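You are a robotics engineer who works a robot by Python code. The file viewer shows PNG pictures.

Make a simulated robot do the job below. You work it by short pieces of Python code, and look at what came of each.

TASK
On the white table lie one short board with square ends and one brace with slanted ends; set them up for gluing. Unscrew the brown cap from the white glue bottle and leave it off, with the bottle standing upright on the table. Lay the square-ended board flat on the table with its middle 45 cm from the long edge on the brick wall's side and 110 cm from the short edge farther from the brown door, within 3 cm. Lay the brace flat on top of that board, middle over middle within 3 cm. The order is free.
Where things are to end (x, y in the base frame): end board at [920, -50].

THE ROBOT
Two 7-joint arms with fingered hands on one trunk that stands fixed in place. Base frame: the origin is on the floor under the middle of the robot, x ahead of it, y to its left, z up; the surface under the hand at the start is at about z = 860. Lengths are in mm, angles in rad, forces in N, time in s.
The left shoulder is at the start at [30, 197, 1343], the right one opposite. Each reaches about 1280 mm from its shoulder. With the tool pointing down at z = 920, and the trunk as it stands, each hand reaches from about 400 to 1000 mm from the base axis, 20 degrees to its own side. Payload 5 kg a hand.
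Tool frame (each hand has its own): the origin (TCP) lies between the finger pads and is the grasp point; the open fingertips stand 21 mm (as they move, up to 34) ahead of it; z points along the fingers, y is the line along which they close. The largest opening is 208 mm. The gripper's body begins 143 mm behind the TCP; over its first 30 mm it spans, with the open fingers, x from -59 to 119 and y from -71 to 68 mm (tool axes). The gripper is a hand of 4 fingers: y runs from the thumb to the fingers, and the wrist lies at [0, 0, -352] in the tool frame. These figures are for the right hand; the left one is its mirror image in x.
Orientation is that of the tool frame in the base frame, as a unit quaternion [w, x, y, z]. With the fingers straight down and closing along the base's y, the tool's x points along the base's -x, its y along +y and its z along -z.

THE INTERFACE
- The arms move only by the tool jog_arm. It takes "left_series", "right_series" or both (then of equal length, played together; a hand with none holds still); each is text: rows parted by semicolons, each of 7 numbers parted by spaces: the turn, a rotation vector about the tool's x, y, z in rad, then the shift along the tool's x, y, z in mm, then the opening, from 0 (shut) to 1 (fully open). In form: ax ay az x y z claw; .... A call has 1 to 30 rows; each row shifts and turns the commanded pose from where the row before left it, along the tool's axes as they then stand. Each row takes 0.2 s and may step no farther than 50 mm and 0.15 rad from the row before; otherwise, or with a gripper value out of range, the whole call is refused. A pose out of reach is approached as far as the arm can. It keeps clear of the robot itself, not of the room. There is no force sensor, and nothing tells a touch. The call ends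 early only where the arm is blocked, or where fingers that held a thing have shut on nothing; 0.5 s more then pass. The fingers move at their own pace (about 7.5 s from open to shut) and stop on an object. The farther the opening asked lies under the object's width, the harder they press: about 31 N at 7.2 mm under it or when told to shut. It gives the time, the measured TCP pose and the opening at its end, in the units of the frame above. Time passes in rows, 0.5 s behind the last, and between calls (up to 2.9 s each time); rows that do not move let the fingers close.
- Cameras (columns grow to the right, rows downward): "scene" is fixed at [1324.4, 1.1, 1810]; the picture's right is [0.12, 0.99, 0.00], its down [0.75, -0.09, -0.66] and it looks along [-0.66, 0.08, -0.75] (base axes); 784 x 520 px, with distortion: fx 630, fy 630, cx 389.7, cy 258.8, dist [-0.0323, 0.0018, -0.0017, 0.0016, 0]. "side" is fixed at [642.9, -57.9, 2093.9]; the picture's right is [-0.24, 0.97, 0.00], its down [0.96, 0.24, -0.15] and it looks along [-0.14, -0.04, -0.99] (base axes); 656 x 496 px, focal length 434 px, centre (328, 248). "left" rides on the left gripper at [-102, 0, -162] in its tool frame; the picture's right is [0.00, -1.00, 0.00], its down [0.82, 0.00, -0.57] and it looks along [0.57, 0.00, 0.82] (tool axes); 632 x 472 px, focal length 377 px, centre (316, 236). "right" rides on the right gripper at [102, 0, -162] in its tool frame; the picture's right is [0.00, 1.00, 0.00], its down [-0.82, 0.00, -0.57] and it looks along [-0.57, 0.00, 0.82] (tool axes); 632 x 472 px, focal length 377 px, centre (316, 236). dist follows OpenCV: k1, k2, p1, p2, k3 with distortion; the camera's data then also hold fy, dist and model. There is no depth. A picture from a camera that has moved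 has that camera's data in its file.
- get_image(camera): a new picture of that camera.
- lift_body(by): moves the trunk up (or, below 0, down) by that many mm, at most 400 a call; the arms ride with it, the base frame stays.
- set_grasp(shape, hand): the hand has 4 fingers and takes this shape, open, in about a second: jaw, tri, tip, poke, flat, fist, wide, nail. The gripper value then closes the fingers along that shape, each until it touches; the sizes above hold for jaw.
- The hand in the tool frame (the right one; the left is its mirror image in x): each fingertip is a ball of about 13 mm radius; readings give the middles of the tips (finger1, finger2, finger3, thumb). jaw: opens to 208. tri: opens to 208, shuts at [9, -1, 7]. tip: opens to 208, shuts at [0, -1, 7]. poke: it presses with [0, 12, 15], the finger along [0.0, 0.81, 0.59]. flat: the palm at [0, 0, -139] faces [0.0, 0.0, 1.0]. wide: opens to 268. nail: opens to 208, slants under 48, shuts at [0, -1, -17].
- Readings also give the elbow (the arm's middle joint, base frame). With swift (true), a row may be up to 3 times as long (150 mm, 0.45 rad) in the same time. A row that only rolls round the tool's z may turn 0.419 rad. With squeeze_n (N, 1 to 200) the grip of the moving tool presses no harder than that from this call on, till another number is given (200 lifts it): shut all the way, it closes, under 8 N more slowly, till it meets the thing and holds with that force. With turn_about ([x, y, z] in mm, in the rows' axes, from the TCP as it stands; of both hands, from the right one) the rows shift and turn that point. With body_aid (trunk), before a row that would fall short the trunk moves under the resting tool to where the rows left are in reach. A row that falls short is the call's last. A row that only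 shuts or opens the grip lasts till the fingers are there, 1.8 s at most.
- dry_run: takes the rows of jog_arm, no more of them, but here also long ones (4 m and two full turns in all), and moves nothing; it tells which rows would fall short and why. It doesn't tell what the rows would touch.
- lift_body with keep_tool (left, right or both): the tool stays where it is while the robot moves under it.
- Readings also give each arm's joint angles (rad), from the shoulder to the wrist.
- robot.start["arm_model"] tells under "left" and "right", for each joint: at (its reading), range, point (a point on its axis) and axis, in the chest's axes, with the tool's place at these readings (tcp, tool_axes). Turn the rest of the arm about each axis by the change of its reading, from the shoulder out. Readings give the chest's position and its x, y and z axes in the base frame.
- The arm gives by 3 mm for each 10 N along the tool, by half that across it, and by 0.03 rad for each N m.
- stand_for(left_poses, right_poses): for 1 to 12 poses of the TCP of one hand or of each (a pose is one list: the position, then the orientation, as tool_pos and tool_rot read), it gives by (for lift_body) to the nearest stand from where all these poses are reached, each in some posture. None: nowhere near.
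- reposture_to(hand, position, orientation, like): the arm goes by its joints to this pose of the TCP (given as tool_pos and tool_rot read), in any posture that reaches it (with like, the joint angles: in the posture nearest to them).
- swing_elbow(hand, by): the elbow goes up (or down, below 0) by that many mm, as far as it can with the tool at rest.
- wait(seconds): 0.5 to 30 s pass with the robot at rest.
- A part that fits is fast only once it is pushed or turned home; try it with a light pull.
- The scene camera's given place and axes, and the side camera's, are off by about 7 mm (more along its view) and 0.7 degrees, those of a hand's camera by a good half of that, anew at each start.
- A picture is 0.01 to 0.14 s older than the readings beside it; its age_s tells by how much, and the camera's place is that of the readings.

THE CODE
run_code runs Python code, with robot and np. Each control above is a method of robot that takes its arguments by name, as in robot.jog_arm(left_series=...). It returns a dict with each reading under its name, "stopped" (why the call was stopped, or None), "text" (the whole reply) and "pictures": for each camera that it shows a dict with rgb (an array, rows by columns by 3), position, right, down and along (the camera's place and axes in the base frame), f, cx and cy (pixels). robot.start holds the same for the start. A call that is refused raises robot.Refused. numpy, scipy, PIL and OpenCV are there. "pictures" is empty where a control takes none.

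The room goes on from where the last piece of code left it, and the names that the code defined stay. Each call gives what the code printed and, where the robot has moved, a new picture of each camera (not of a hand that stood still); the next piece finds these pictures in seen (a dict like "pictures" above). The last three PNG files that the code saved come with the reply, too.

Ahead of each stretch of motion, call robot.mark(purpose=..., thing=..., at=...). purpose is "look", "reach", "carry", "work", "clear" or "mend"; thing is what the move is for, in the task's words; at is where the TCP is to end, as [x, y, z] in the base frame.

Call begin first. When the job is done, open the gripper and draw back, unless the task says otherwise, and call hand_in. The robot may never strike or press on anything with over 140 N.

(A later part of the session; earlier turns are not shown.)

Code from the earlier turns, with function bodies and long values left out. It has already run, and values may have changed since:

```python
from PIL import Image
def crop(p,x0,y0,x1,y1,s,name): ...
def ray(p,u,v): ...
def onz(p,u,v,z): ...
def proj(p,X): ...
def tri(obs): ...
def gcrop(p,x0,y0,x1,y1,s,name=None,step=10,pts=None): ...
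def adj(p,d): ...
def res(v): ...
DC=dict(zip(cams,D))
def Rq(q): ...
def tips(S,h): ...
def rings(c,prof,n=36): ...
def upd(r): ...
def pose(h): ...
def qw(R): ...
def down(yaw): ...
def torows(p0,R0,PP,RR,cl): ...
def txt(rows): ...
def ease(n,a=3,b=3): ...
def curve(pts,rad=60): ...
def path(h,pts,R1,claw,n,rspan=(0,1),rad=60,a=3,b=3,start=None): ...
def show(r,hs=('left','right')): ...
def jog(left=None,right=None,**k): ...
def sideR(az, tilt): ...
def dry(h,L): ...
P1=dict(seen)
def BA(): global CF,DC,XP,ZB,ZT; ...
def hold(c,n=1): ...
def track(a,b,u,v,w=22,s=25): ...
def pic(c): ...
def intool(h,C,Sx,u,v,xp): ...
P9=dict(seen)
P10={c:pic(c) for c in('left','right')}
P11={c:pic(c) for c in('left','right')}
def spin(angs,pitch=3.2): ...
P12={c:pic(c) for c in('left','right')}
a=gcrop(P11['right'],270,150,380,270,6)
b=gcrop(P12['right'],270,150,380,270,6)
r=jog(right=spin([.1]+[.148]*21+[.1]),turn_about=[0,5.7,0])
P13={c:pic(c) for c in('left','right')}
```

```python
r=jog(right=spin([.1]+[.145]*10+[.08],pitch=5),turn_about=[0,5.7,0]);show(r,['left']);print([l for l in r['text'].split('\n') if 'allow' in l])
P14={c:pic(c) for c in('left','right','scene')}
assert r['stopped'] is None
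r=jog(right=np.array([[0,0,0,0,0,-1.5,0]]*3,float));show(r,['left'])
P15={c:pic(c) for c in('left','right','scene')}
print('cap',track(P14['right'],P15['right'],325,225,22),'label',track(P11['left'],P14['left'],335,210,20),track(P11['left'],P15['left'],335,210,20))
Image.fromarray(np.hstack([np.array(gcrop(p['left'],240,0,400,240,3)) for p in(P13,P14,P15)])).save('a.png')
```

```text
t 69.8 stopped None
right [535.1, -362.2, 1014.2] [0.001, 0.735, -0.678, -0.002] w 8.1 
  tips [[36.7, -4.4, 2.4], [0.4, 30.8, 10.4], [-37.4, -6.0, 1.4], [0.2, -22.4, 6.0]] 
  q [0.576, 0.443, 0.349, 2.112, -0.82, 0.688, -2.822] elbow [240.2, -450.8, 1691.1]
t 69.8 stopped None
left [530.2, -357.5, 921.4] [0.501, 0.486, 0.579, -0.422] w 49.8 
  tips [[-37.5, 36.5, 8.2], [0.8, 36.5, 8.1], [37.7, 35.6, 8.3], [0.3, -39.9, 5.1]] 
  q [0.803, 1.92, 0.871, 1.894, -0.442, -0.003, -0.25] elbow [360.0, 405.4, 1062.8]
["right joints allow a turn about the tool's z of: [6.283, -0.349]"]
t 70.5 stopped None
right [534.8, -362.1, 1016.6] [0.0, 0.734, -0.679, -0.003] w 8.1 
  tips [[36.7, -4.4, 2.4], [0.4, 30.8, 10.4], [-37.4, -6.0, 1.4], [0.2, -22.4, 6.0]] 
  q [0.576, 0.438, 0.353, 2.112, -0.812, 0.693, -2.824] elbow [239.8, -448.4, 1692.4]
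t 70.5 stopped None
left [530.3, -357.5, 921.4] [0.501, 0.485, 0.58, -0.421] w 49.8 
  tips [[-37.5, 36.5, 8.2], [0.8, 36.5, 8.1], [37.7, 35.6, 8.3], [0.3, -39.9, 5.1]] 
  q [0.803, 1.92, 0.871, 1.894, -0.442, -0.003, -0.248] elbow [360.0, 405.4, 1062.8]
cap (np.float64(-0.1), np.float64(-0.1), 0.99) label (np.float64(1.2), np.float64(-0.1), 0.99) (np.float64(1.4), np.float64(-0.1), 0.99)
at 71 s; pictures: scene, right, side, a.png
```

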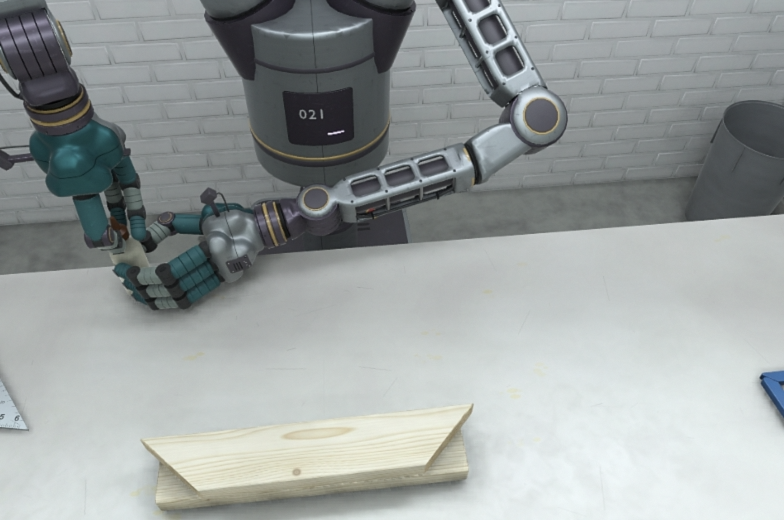

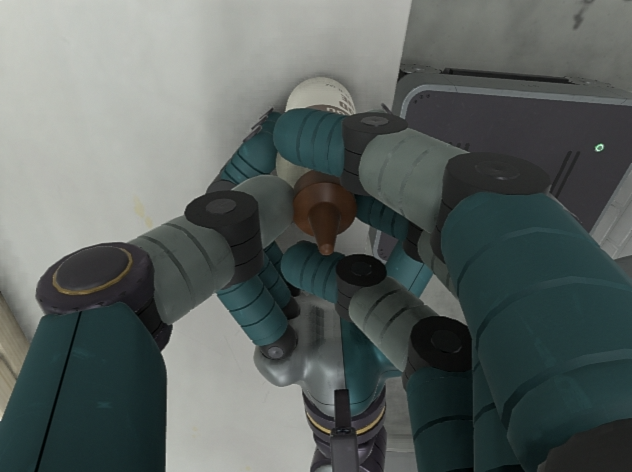

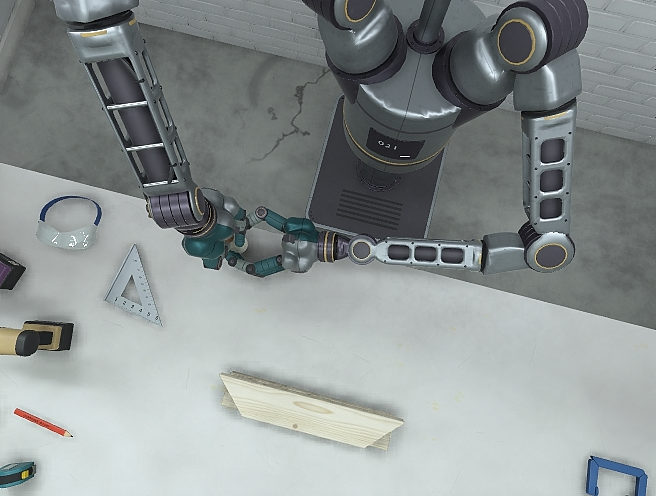

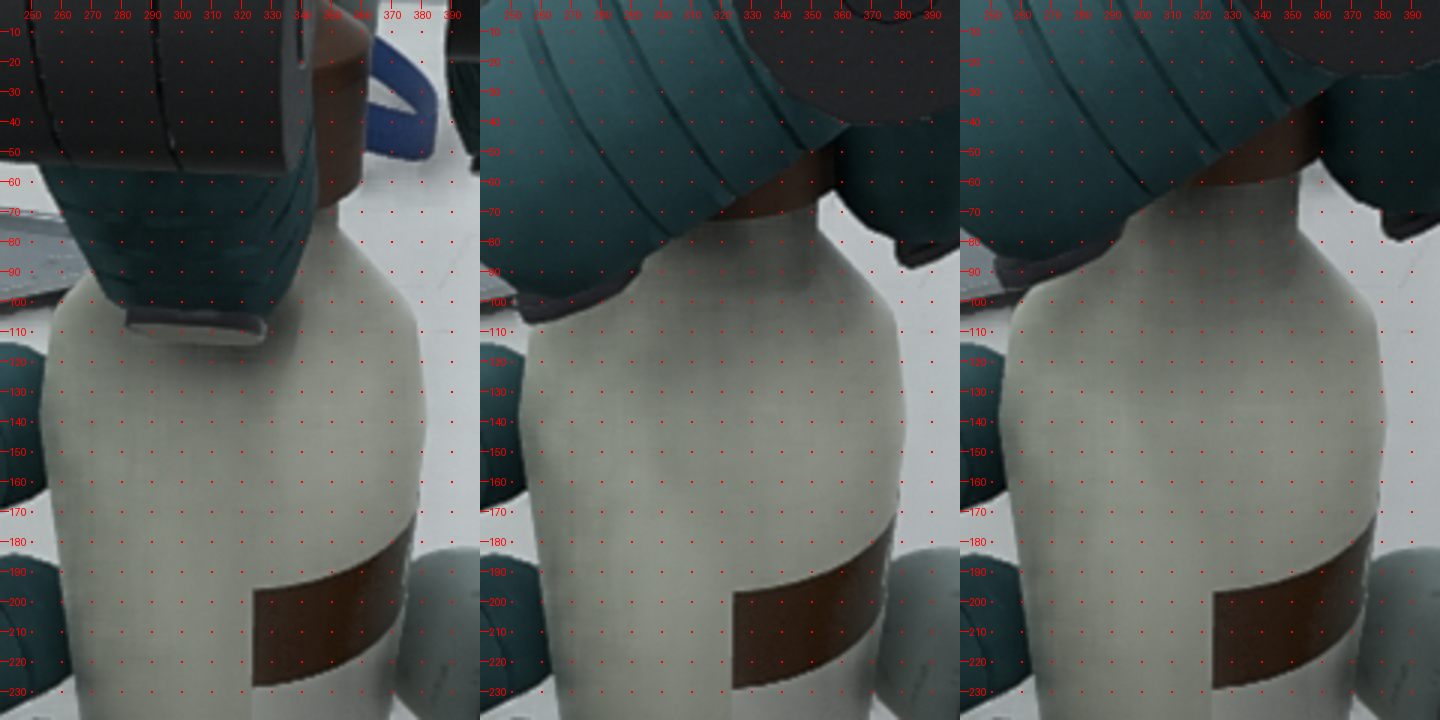

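```python
p0,R0=pose('right')
robot.mark(purpose='carry',thing='brown cap of the glue bottle',at=[730,-410,885])
ra=np.array([[0,0,0,0,0,-d,0] for d in(3,5,7,9)],float)
rb=path('right',[p0+[0,0,48],(730,-410,1060),(730,-410,894)],down(178),0,18,rad=70,a=2,b=5,start=(p0+R0.apply([0,0,-24]),R0))
t=robot.dry_run(right_series=txt(np.r_[ra,rb]))['text'];print(t);assert t.startswith('every row')
r=jog(right=np.r_[ra,rb]);show(r,['left'])
gcrop(pic('left'),150,0,480,340,2,'a.png',20)
gcrop(pic('scene'),20,210,220,420,5,'b.png',20)
```

```text
every row is in reach
right fingertips at the last pose, as now bent (base frame): [[735.0, -447.0, 893.0], [700.0, -409.0, 885.0], [739.0, -373.0, 894.0], [754.0, -410.0, 890.0]]
t 75.4 stopped None
right [731.7, -409.3, 895.1] [0.003, -0.695, 0.719, -0.003] w 8.1 
  tips [[36.7, -4.4, 2.4], [0.4, 30.8, 10.4], [-37.4, -6.0, 1.4], [0.2, -22.4, 6.0]] 
  q [0.51, 0.89, 0.29, 1.506, -0.808, 0.806, -2.859] elbow [381.5, -460.8, 1534.3]
t 75.4 stopped None
left [530.2, -357.4, 921.4] [0.502, 0.485, 0.58, -0.42] w 49.8 
  tips [[-37.5, 36.5, 8.2], [0.8, 36.5, 8.1], [37.7, 35.6, 8.3], [0.3, -39.9, 5.1]] 
  q [0.803, 1.92, 0.871, 1.895, -0.443, -0.005, -0.25] elbow [359.9, 407.0, 1065.1]
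at 75 s; pictures: scene, right, side, a.png, b.png
```

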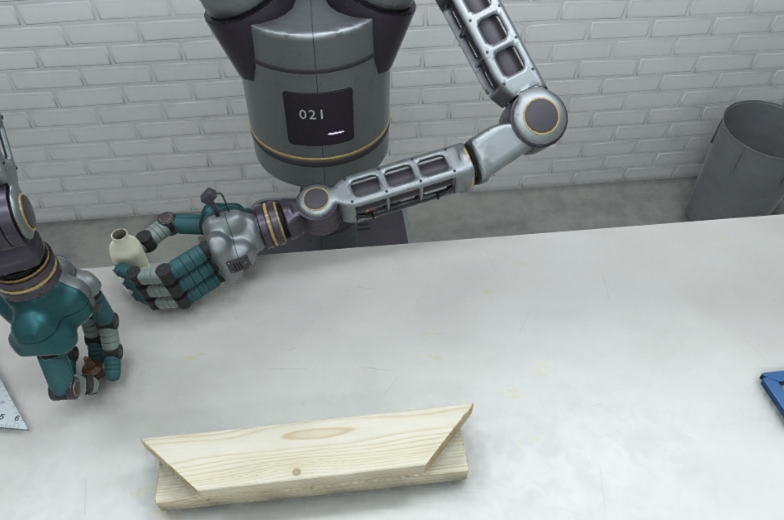

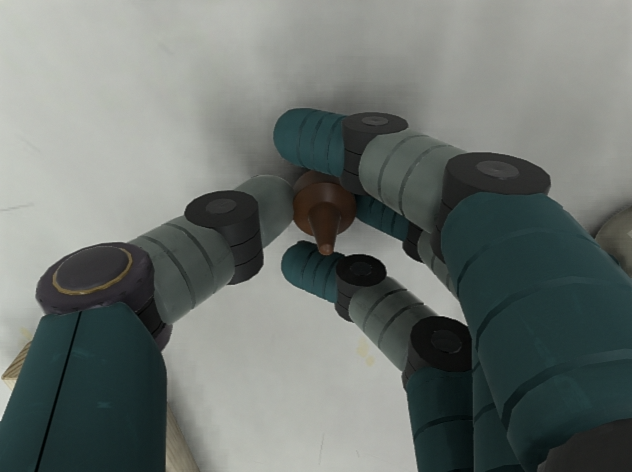

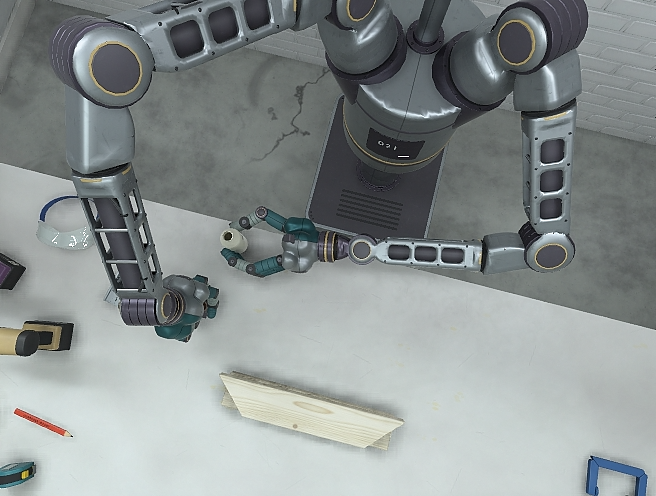

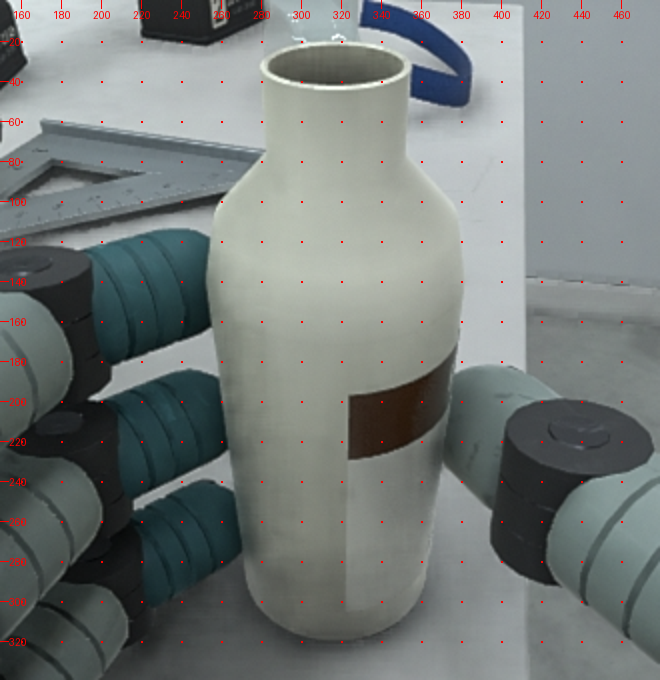

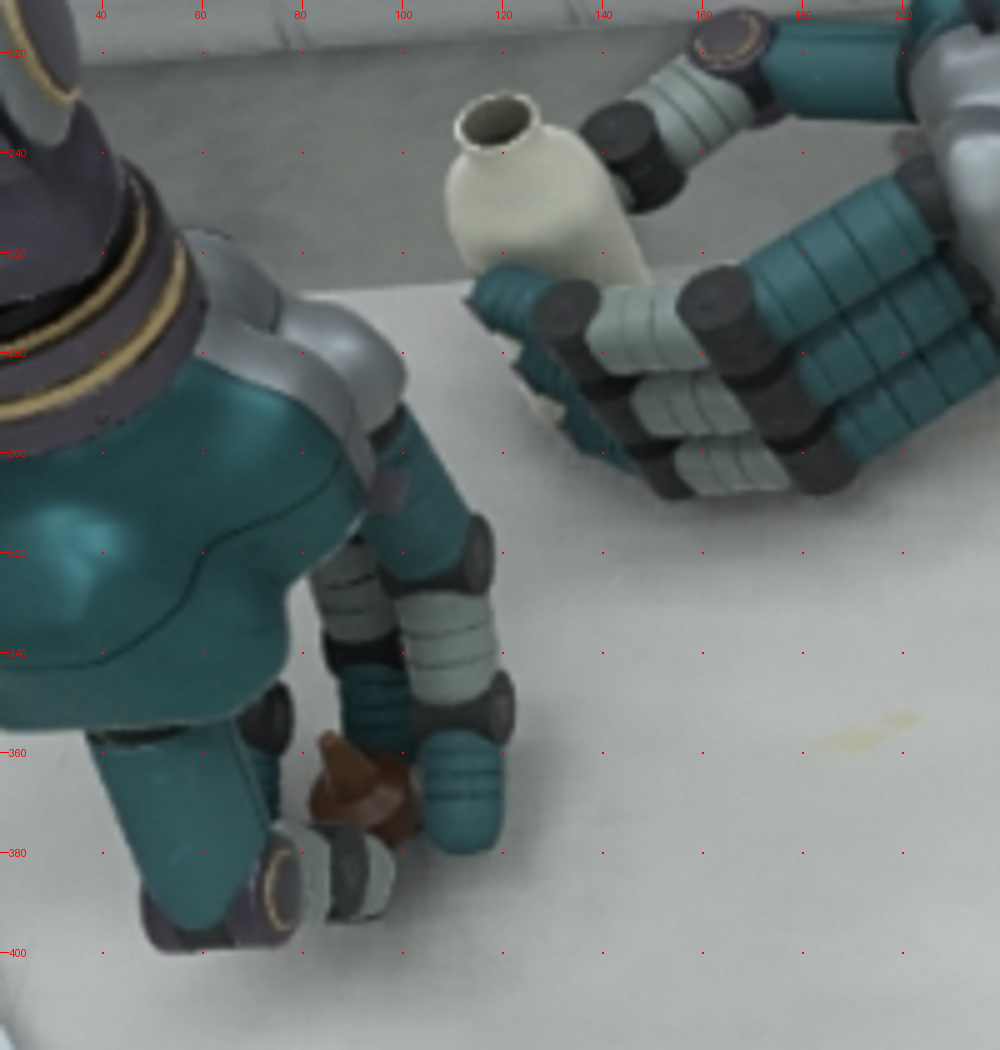

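```python
r=jog(right=np.array([[0,0,0,0,0,d,0] for d in(4,4,2.5,1.2)],float))
assert r['stopped'] is None
robot.mark(purpose='clear',thing='brown cap and white glue bottle',at=[720,-410,1080])
r=jog(right=hold(.28),left=hold(.45))
```

```text
t 76.5 stopped None
right [731.5, -409.5, 885.2] [0.003, -0.695, 0.719, -0.002] w 8.1 
  tips [[36.7, -4.4, 2.4], [0.4, 30.8, 10.4], [-37.4, -6.0, 1.4], [0.0, -22.9, 5.4]] 
  q [0.51, 0.906, 0.284, 1.499, -0.815, 0.796, -2.857] elbow [383.3, -460.3, 1526.0]
t 78.8 stopped None
left [530.2, -357.6, 921.4] [0.502, 0.485, 0.579, -0.421] w 92.0 
  tips [[-36.9, 59.4, 9.0], [-0.4, 59.1, 8.2], [37.2, 59.0, 9.1], [0.0, -62.0, 5.2]] 
  q [0.806, 1.923, 0.871, 1.894, -0.443, -0.002, -0.251] elbow [355.3, 407.3, 1063.6]
right [731.1, -410.0, 884.1] [0.003, -0.695, 0.719, -0.003] w 59.3 
  tips [[37.1, 41.6, 8.2], [0.5, 43.6, 7.5], [-37.1, 41.9, 7.1], [-0.2, -44.7, 5.4]] 
  q [0.51, 0.906, 0.283, 1.499, -0.815, 0.794, -2.855] elbow [383.3, -460.3, 1526.0]
at 79 s; pictures: scene, right, left, side
```

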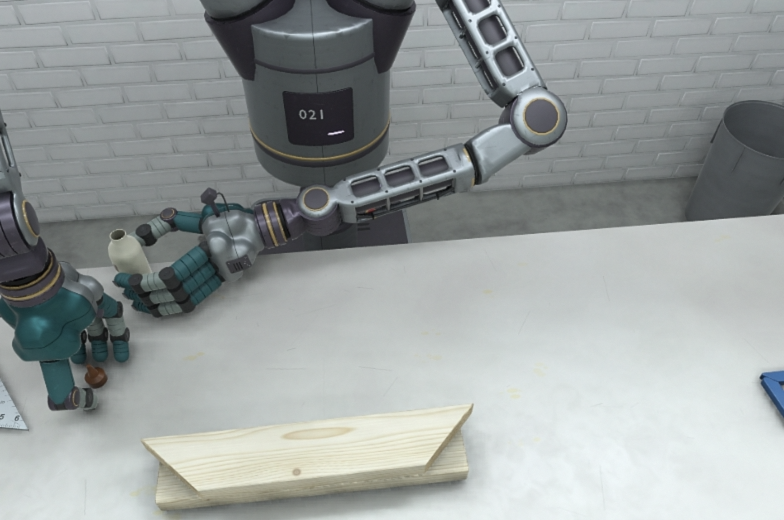

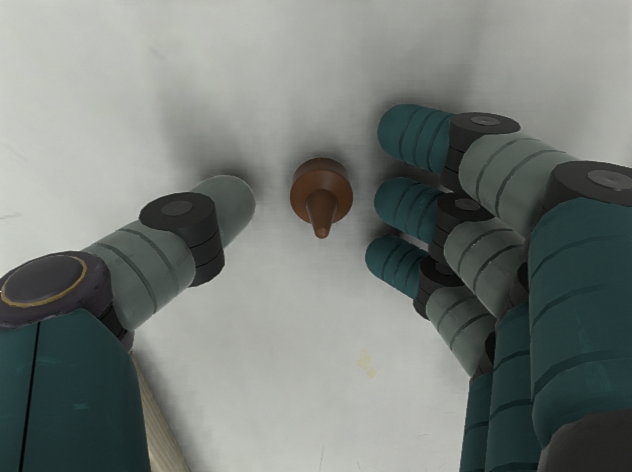

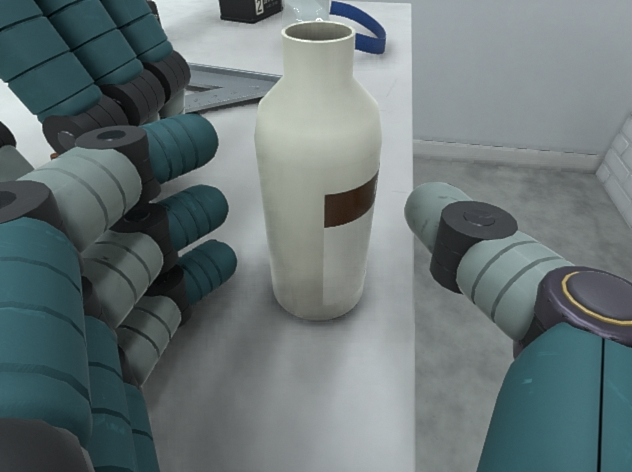

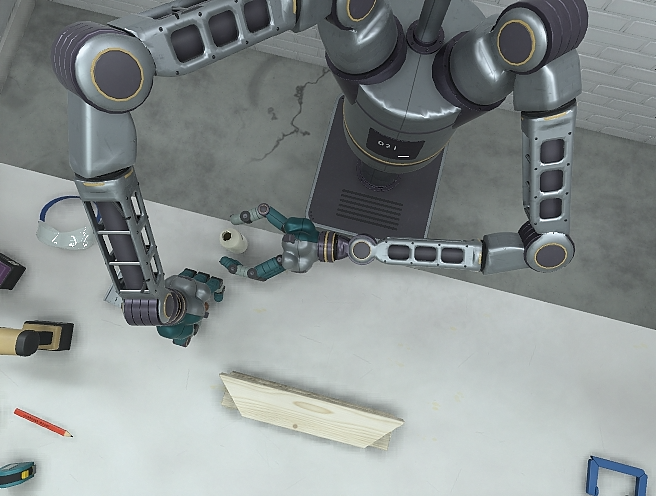

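```python
pl,Rl=pose('left');pr,Rr=pose('right')
n=14
rl=path('left',[pl-Rl.apply([0,0,110]),(520,-150,1060)],Rl,np.r_[[.45]*3,[.75]*(n-3)],n,rad=50,a=3,b=3)
rr=path('right',[pr+[0,0,100],(735,-430,1130)],Rr,np.r_[[.28]*3,[.6]*(n-3)],n,rad=50,a=3,b=3)
t=robot.dry_run(left_series=txt(rl),right_series=txt(rr))['text'];print(t);assert t.startswith('every row')
robot.mark(purpose='clear',thing='brown cap and white glue bottle',at=[735,-430,1130])
r=jog(left=rl,right=rr)
PF={c:pic(c) for c in('scene','side')};CFn={c:adj(PF[c],DC[c]) for c in PF}
gcrop(PF['scene'],120,380,490,520,4,'a.png',20)
gcrop(PF['side'],205,350,415,480,6,'b.png',10)
d=np.abs(PF['side']['rgb'].astype(int)-P1['side']['rgb']).max(2);Image.fromarray(np.clip(d*3,0,255).astype(np.uint8)).save('c.png')
```

```text
every row is in reach
left fingertips at the last pose, as now bent (base frame): [[580.0, -153.0, 1095.0], [579.0, -147.0, 1059.0], [578.0, -143.0, 1022.0], [459.0, -167.0, 1059.0]]
right fingertips at the last pose, as now bent (base frame): [[692.0, -465.0, 1122.0], [692.0, -428.0, 1122.0], [695.0, -391.0, 1121.0], [781.0, -431.0, 1124.0]]
t 82.1 stopped None
left [520.2, -150.6, 1059.4] [0.504, 0.484, 0.579, -0.42] w 153.5 
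  tips [[-37.0, 89.5, 8.3], [-0.6, 90.0, 8.8], [37.0, 89.5, 9.6], [-0.1, -93.4, 6.4]] 
  q [1.119, 1.515, 0.983, 2.234, -0.34, 0.162, -0.164] elbow [271.8, 589.6, 1204.5]
right [734.8, -429.2, 1128.9] [0.003, -0.694, 0.72, -0.001] w 124.0 
  tips [[36.5, 75.6, 8.8], [0.1, 74.8, 7.6], [-37.4, 75.3, 9.0], [-0.6, -76.3, 6.1]] 
  q [0.503, 0.625, 0.408, 1.44, -0.648, 1.131, -2.993] elbow [310.8, -450.0, 1638.2]
at 82 s; pictures: scene, right, left, side, a.png, b.png, c.png
```

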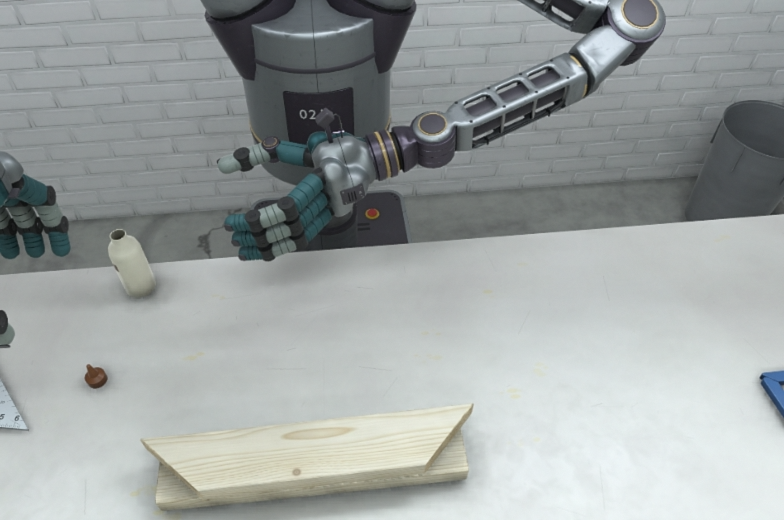

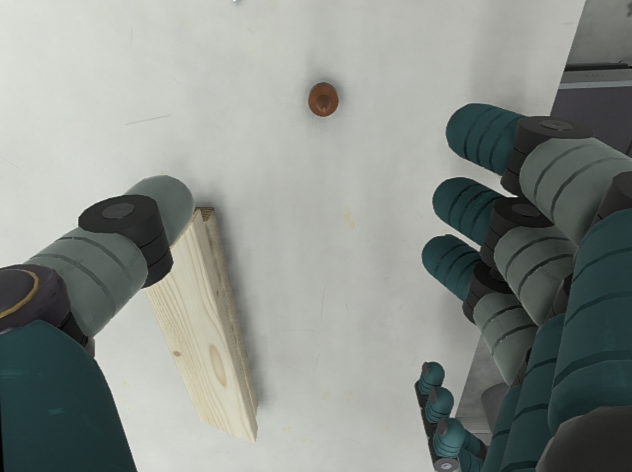

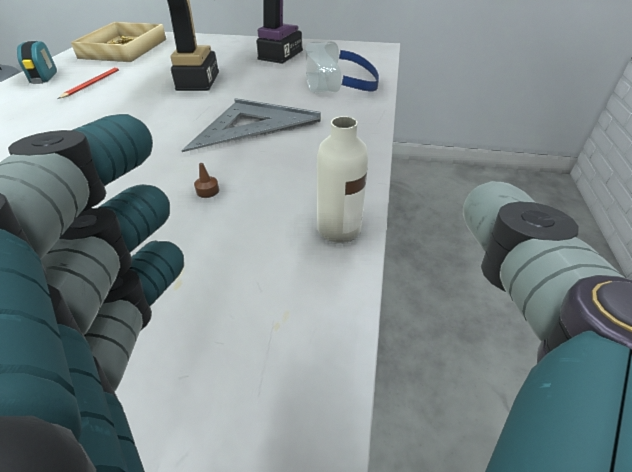

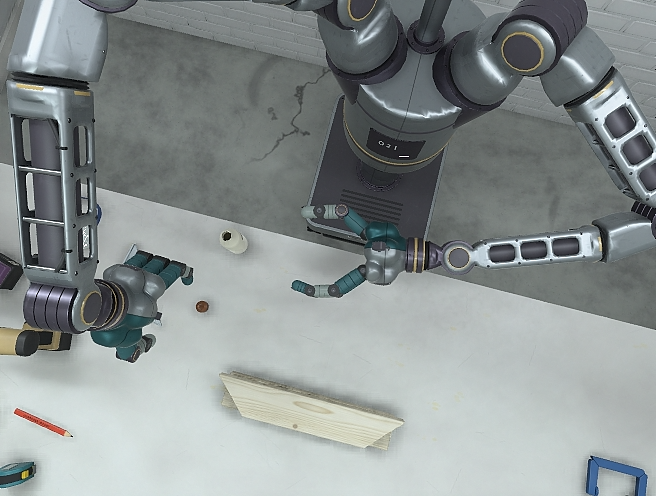

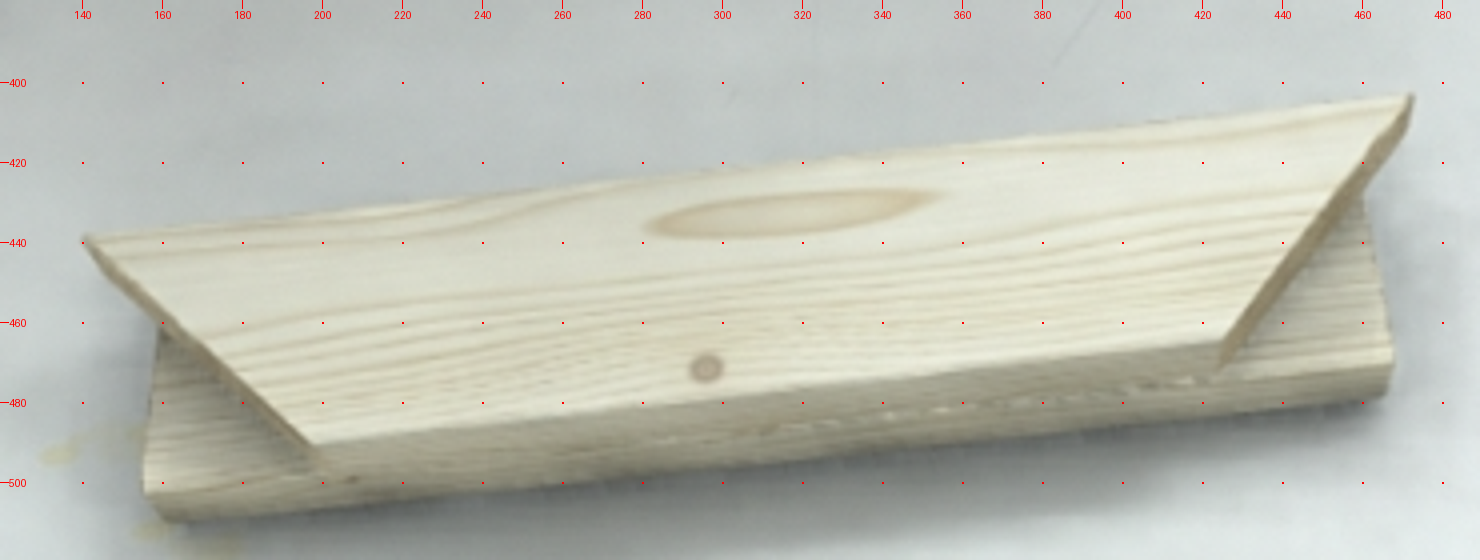

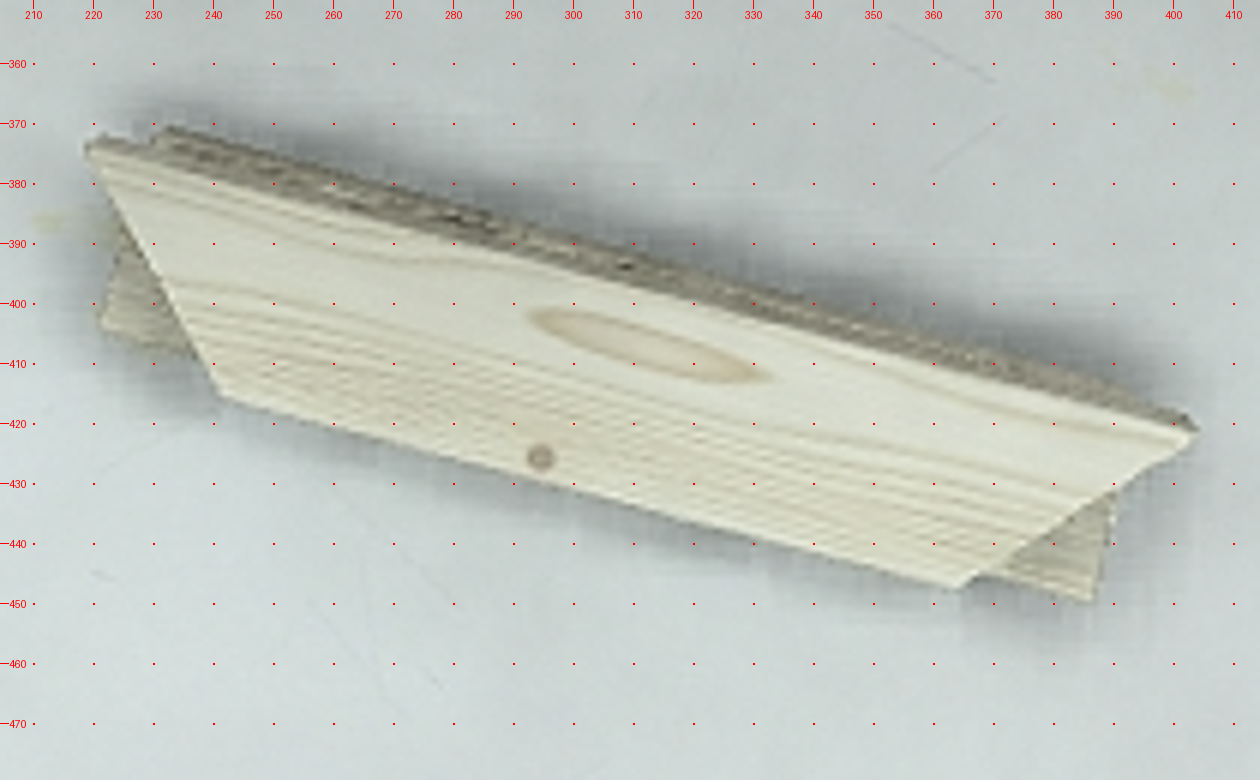

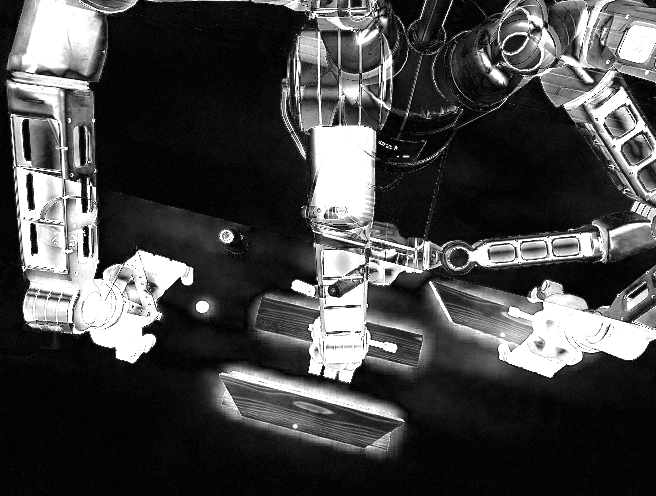

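```python
c=[tri([(CFn['scene'],*a),(CFn['side'],*b)])[0] for a,b in[((140,438),(218.5,374.5)),((198,490.5),(241,415)),((425.5,464),(364.5,447.5)),((472.5,402.5),(404,421.5))]]
print('brace',np.array(c),np.mean(c,0))
b=[tri([(CFn['scene'],*a),(CFn['side'],*b)])[0] for a,b in[((155.5,502),(221,404)),((468,469.5),(386.5,450))]]
print('board far corners',b,'middle',np.mean(b,0)-[44,0,0])
L=adj(seen['left'],DC['left']);print('table corner',onz(L,400,43,860))
```

```text
brace [[ 881.8 -298.5  936.4]
 [ 966.  -212.5  928.4]
 [ 962.6  112.7  930.7]
 [ 874.9  197.5  932.7]] [921.325 -50.2   932.05 ]
board far corners [array([ 962.3, -278.8,  893. ]), array([963.7, 177.1, 894.9])] middle [919.   -50.85 893.95]
table corner [  466.04280051 -1160.0050789    860.        ]
at 82 s; pictures: none, as the robot has not moved
```

Request:
hand_in()

```text
Handed in.
```

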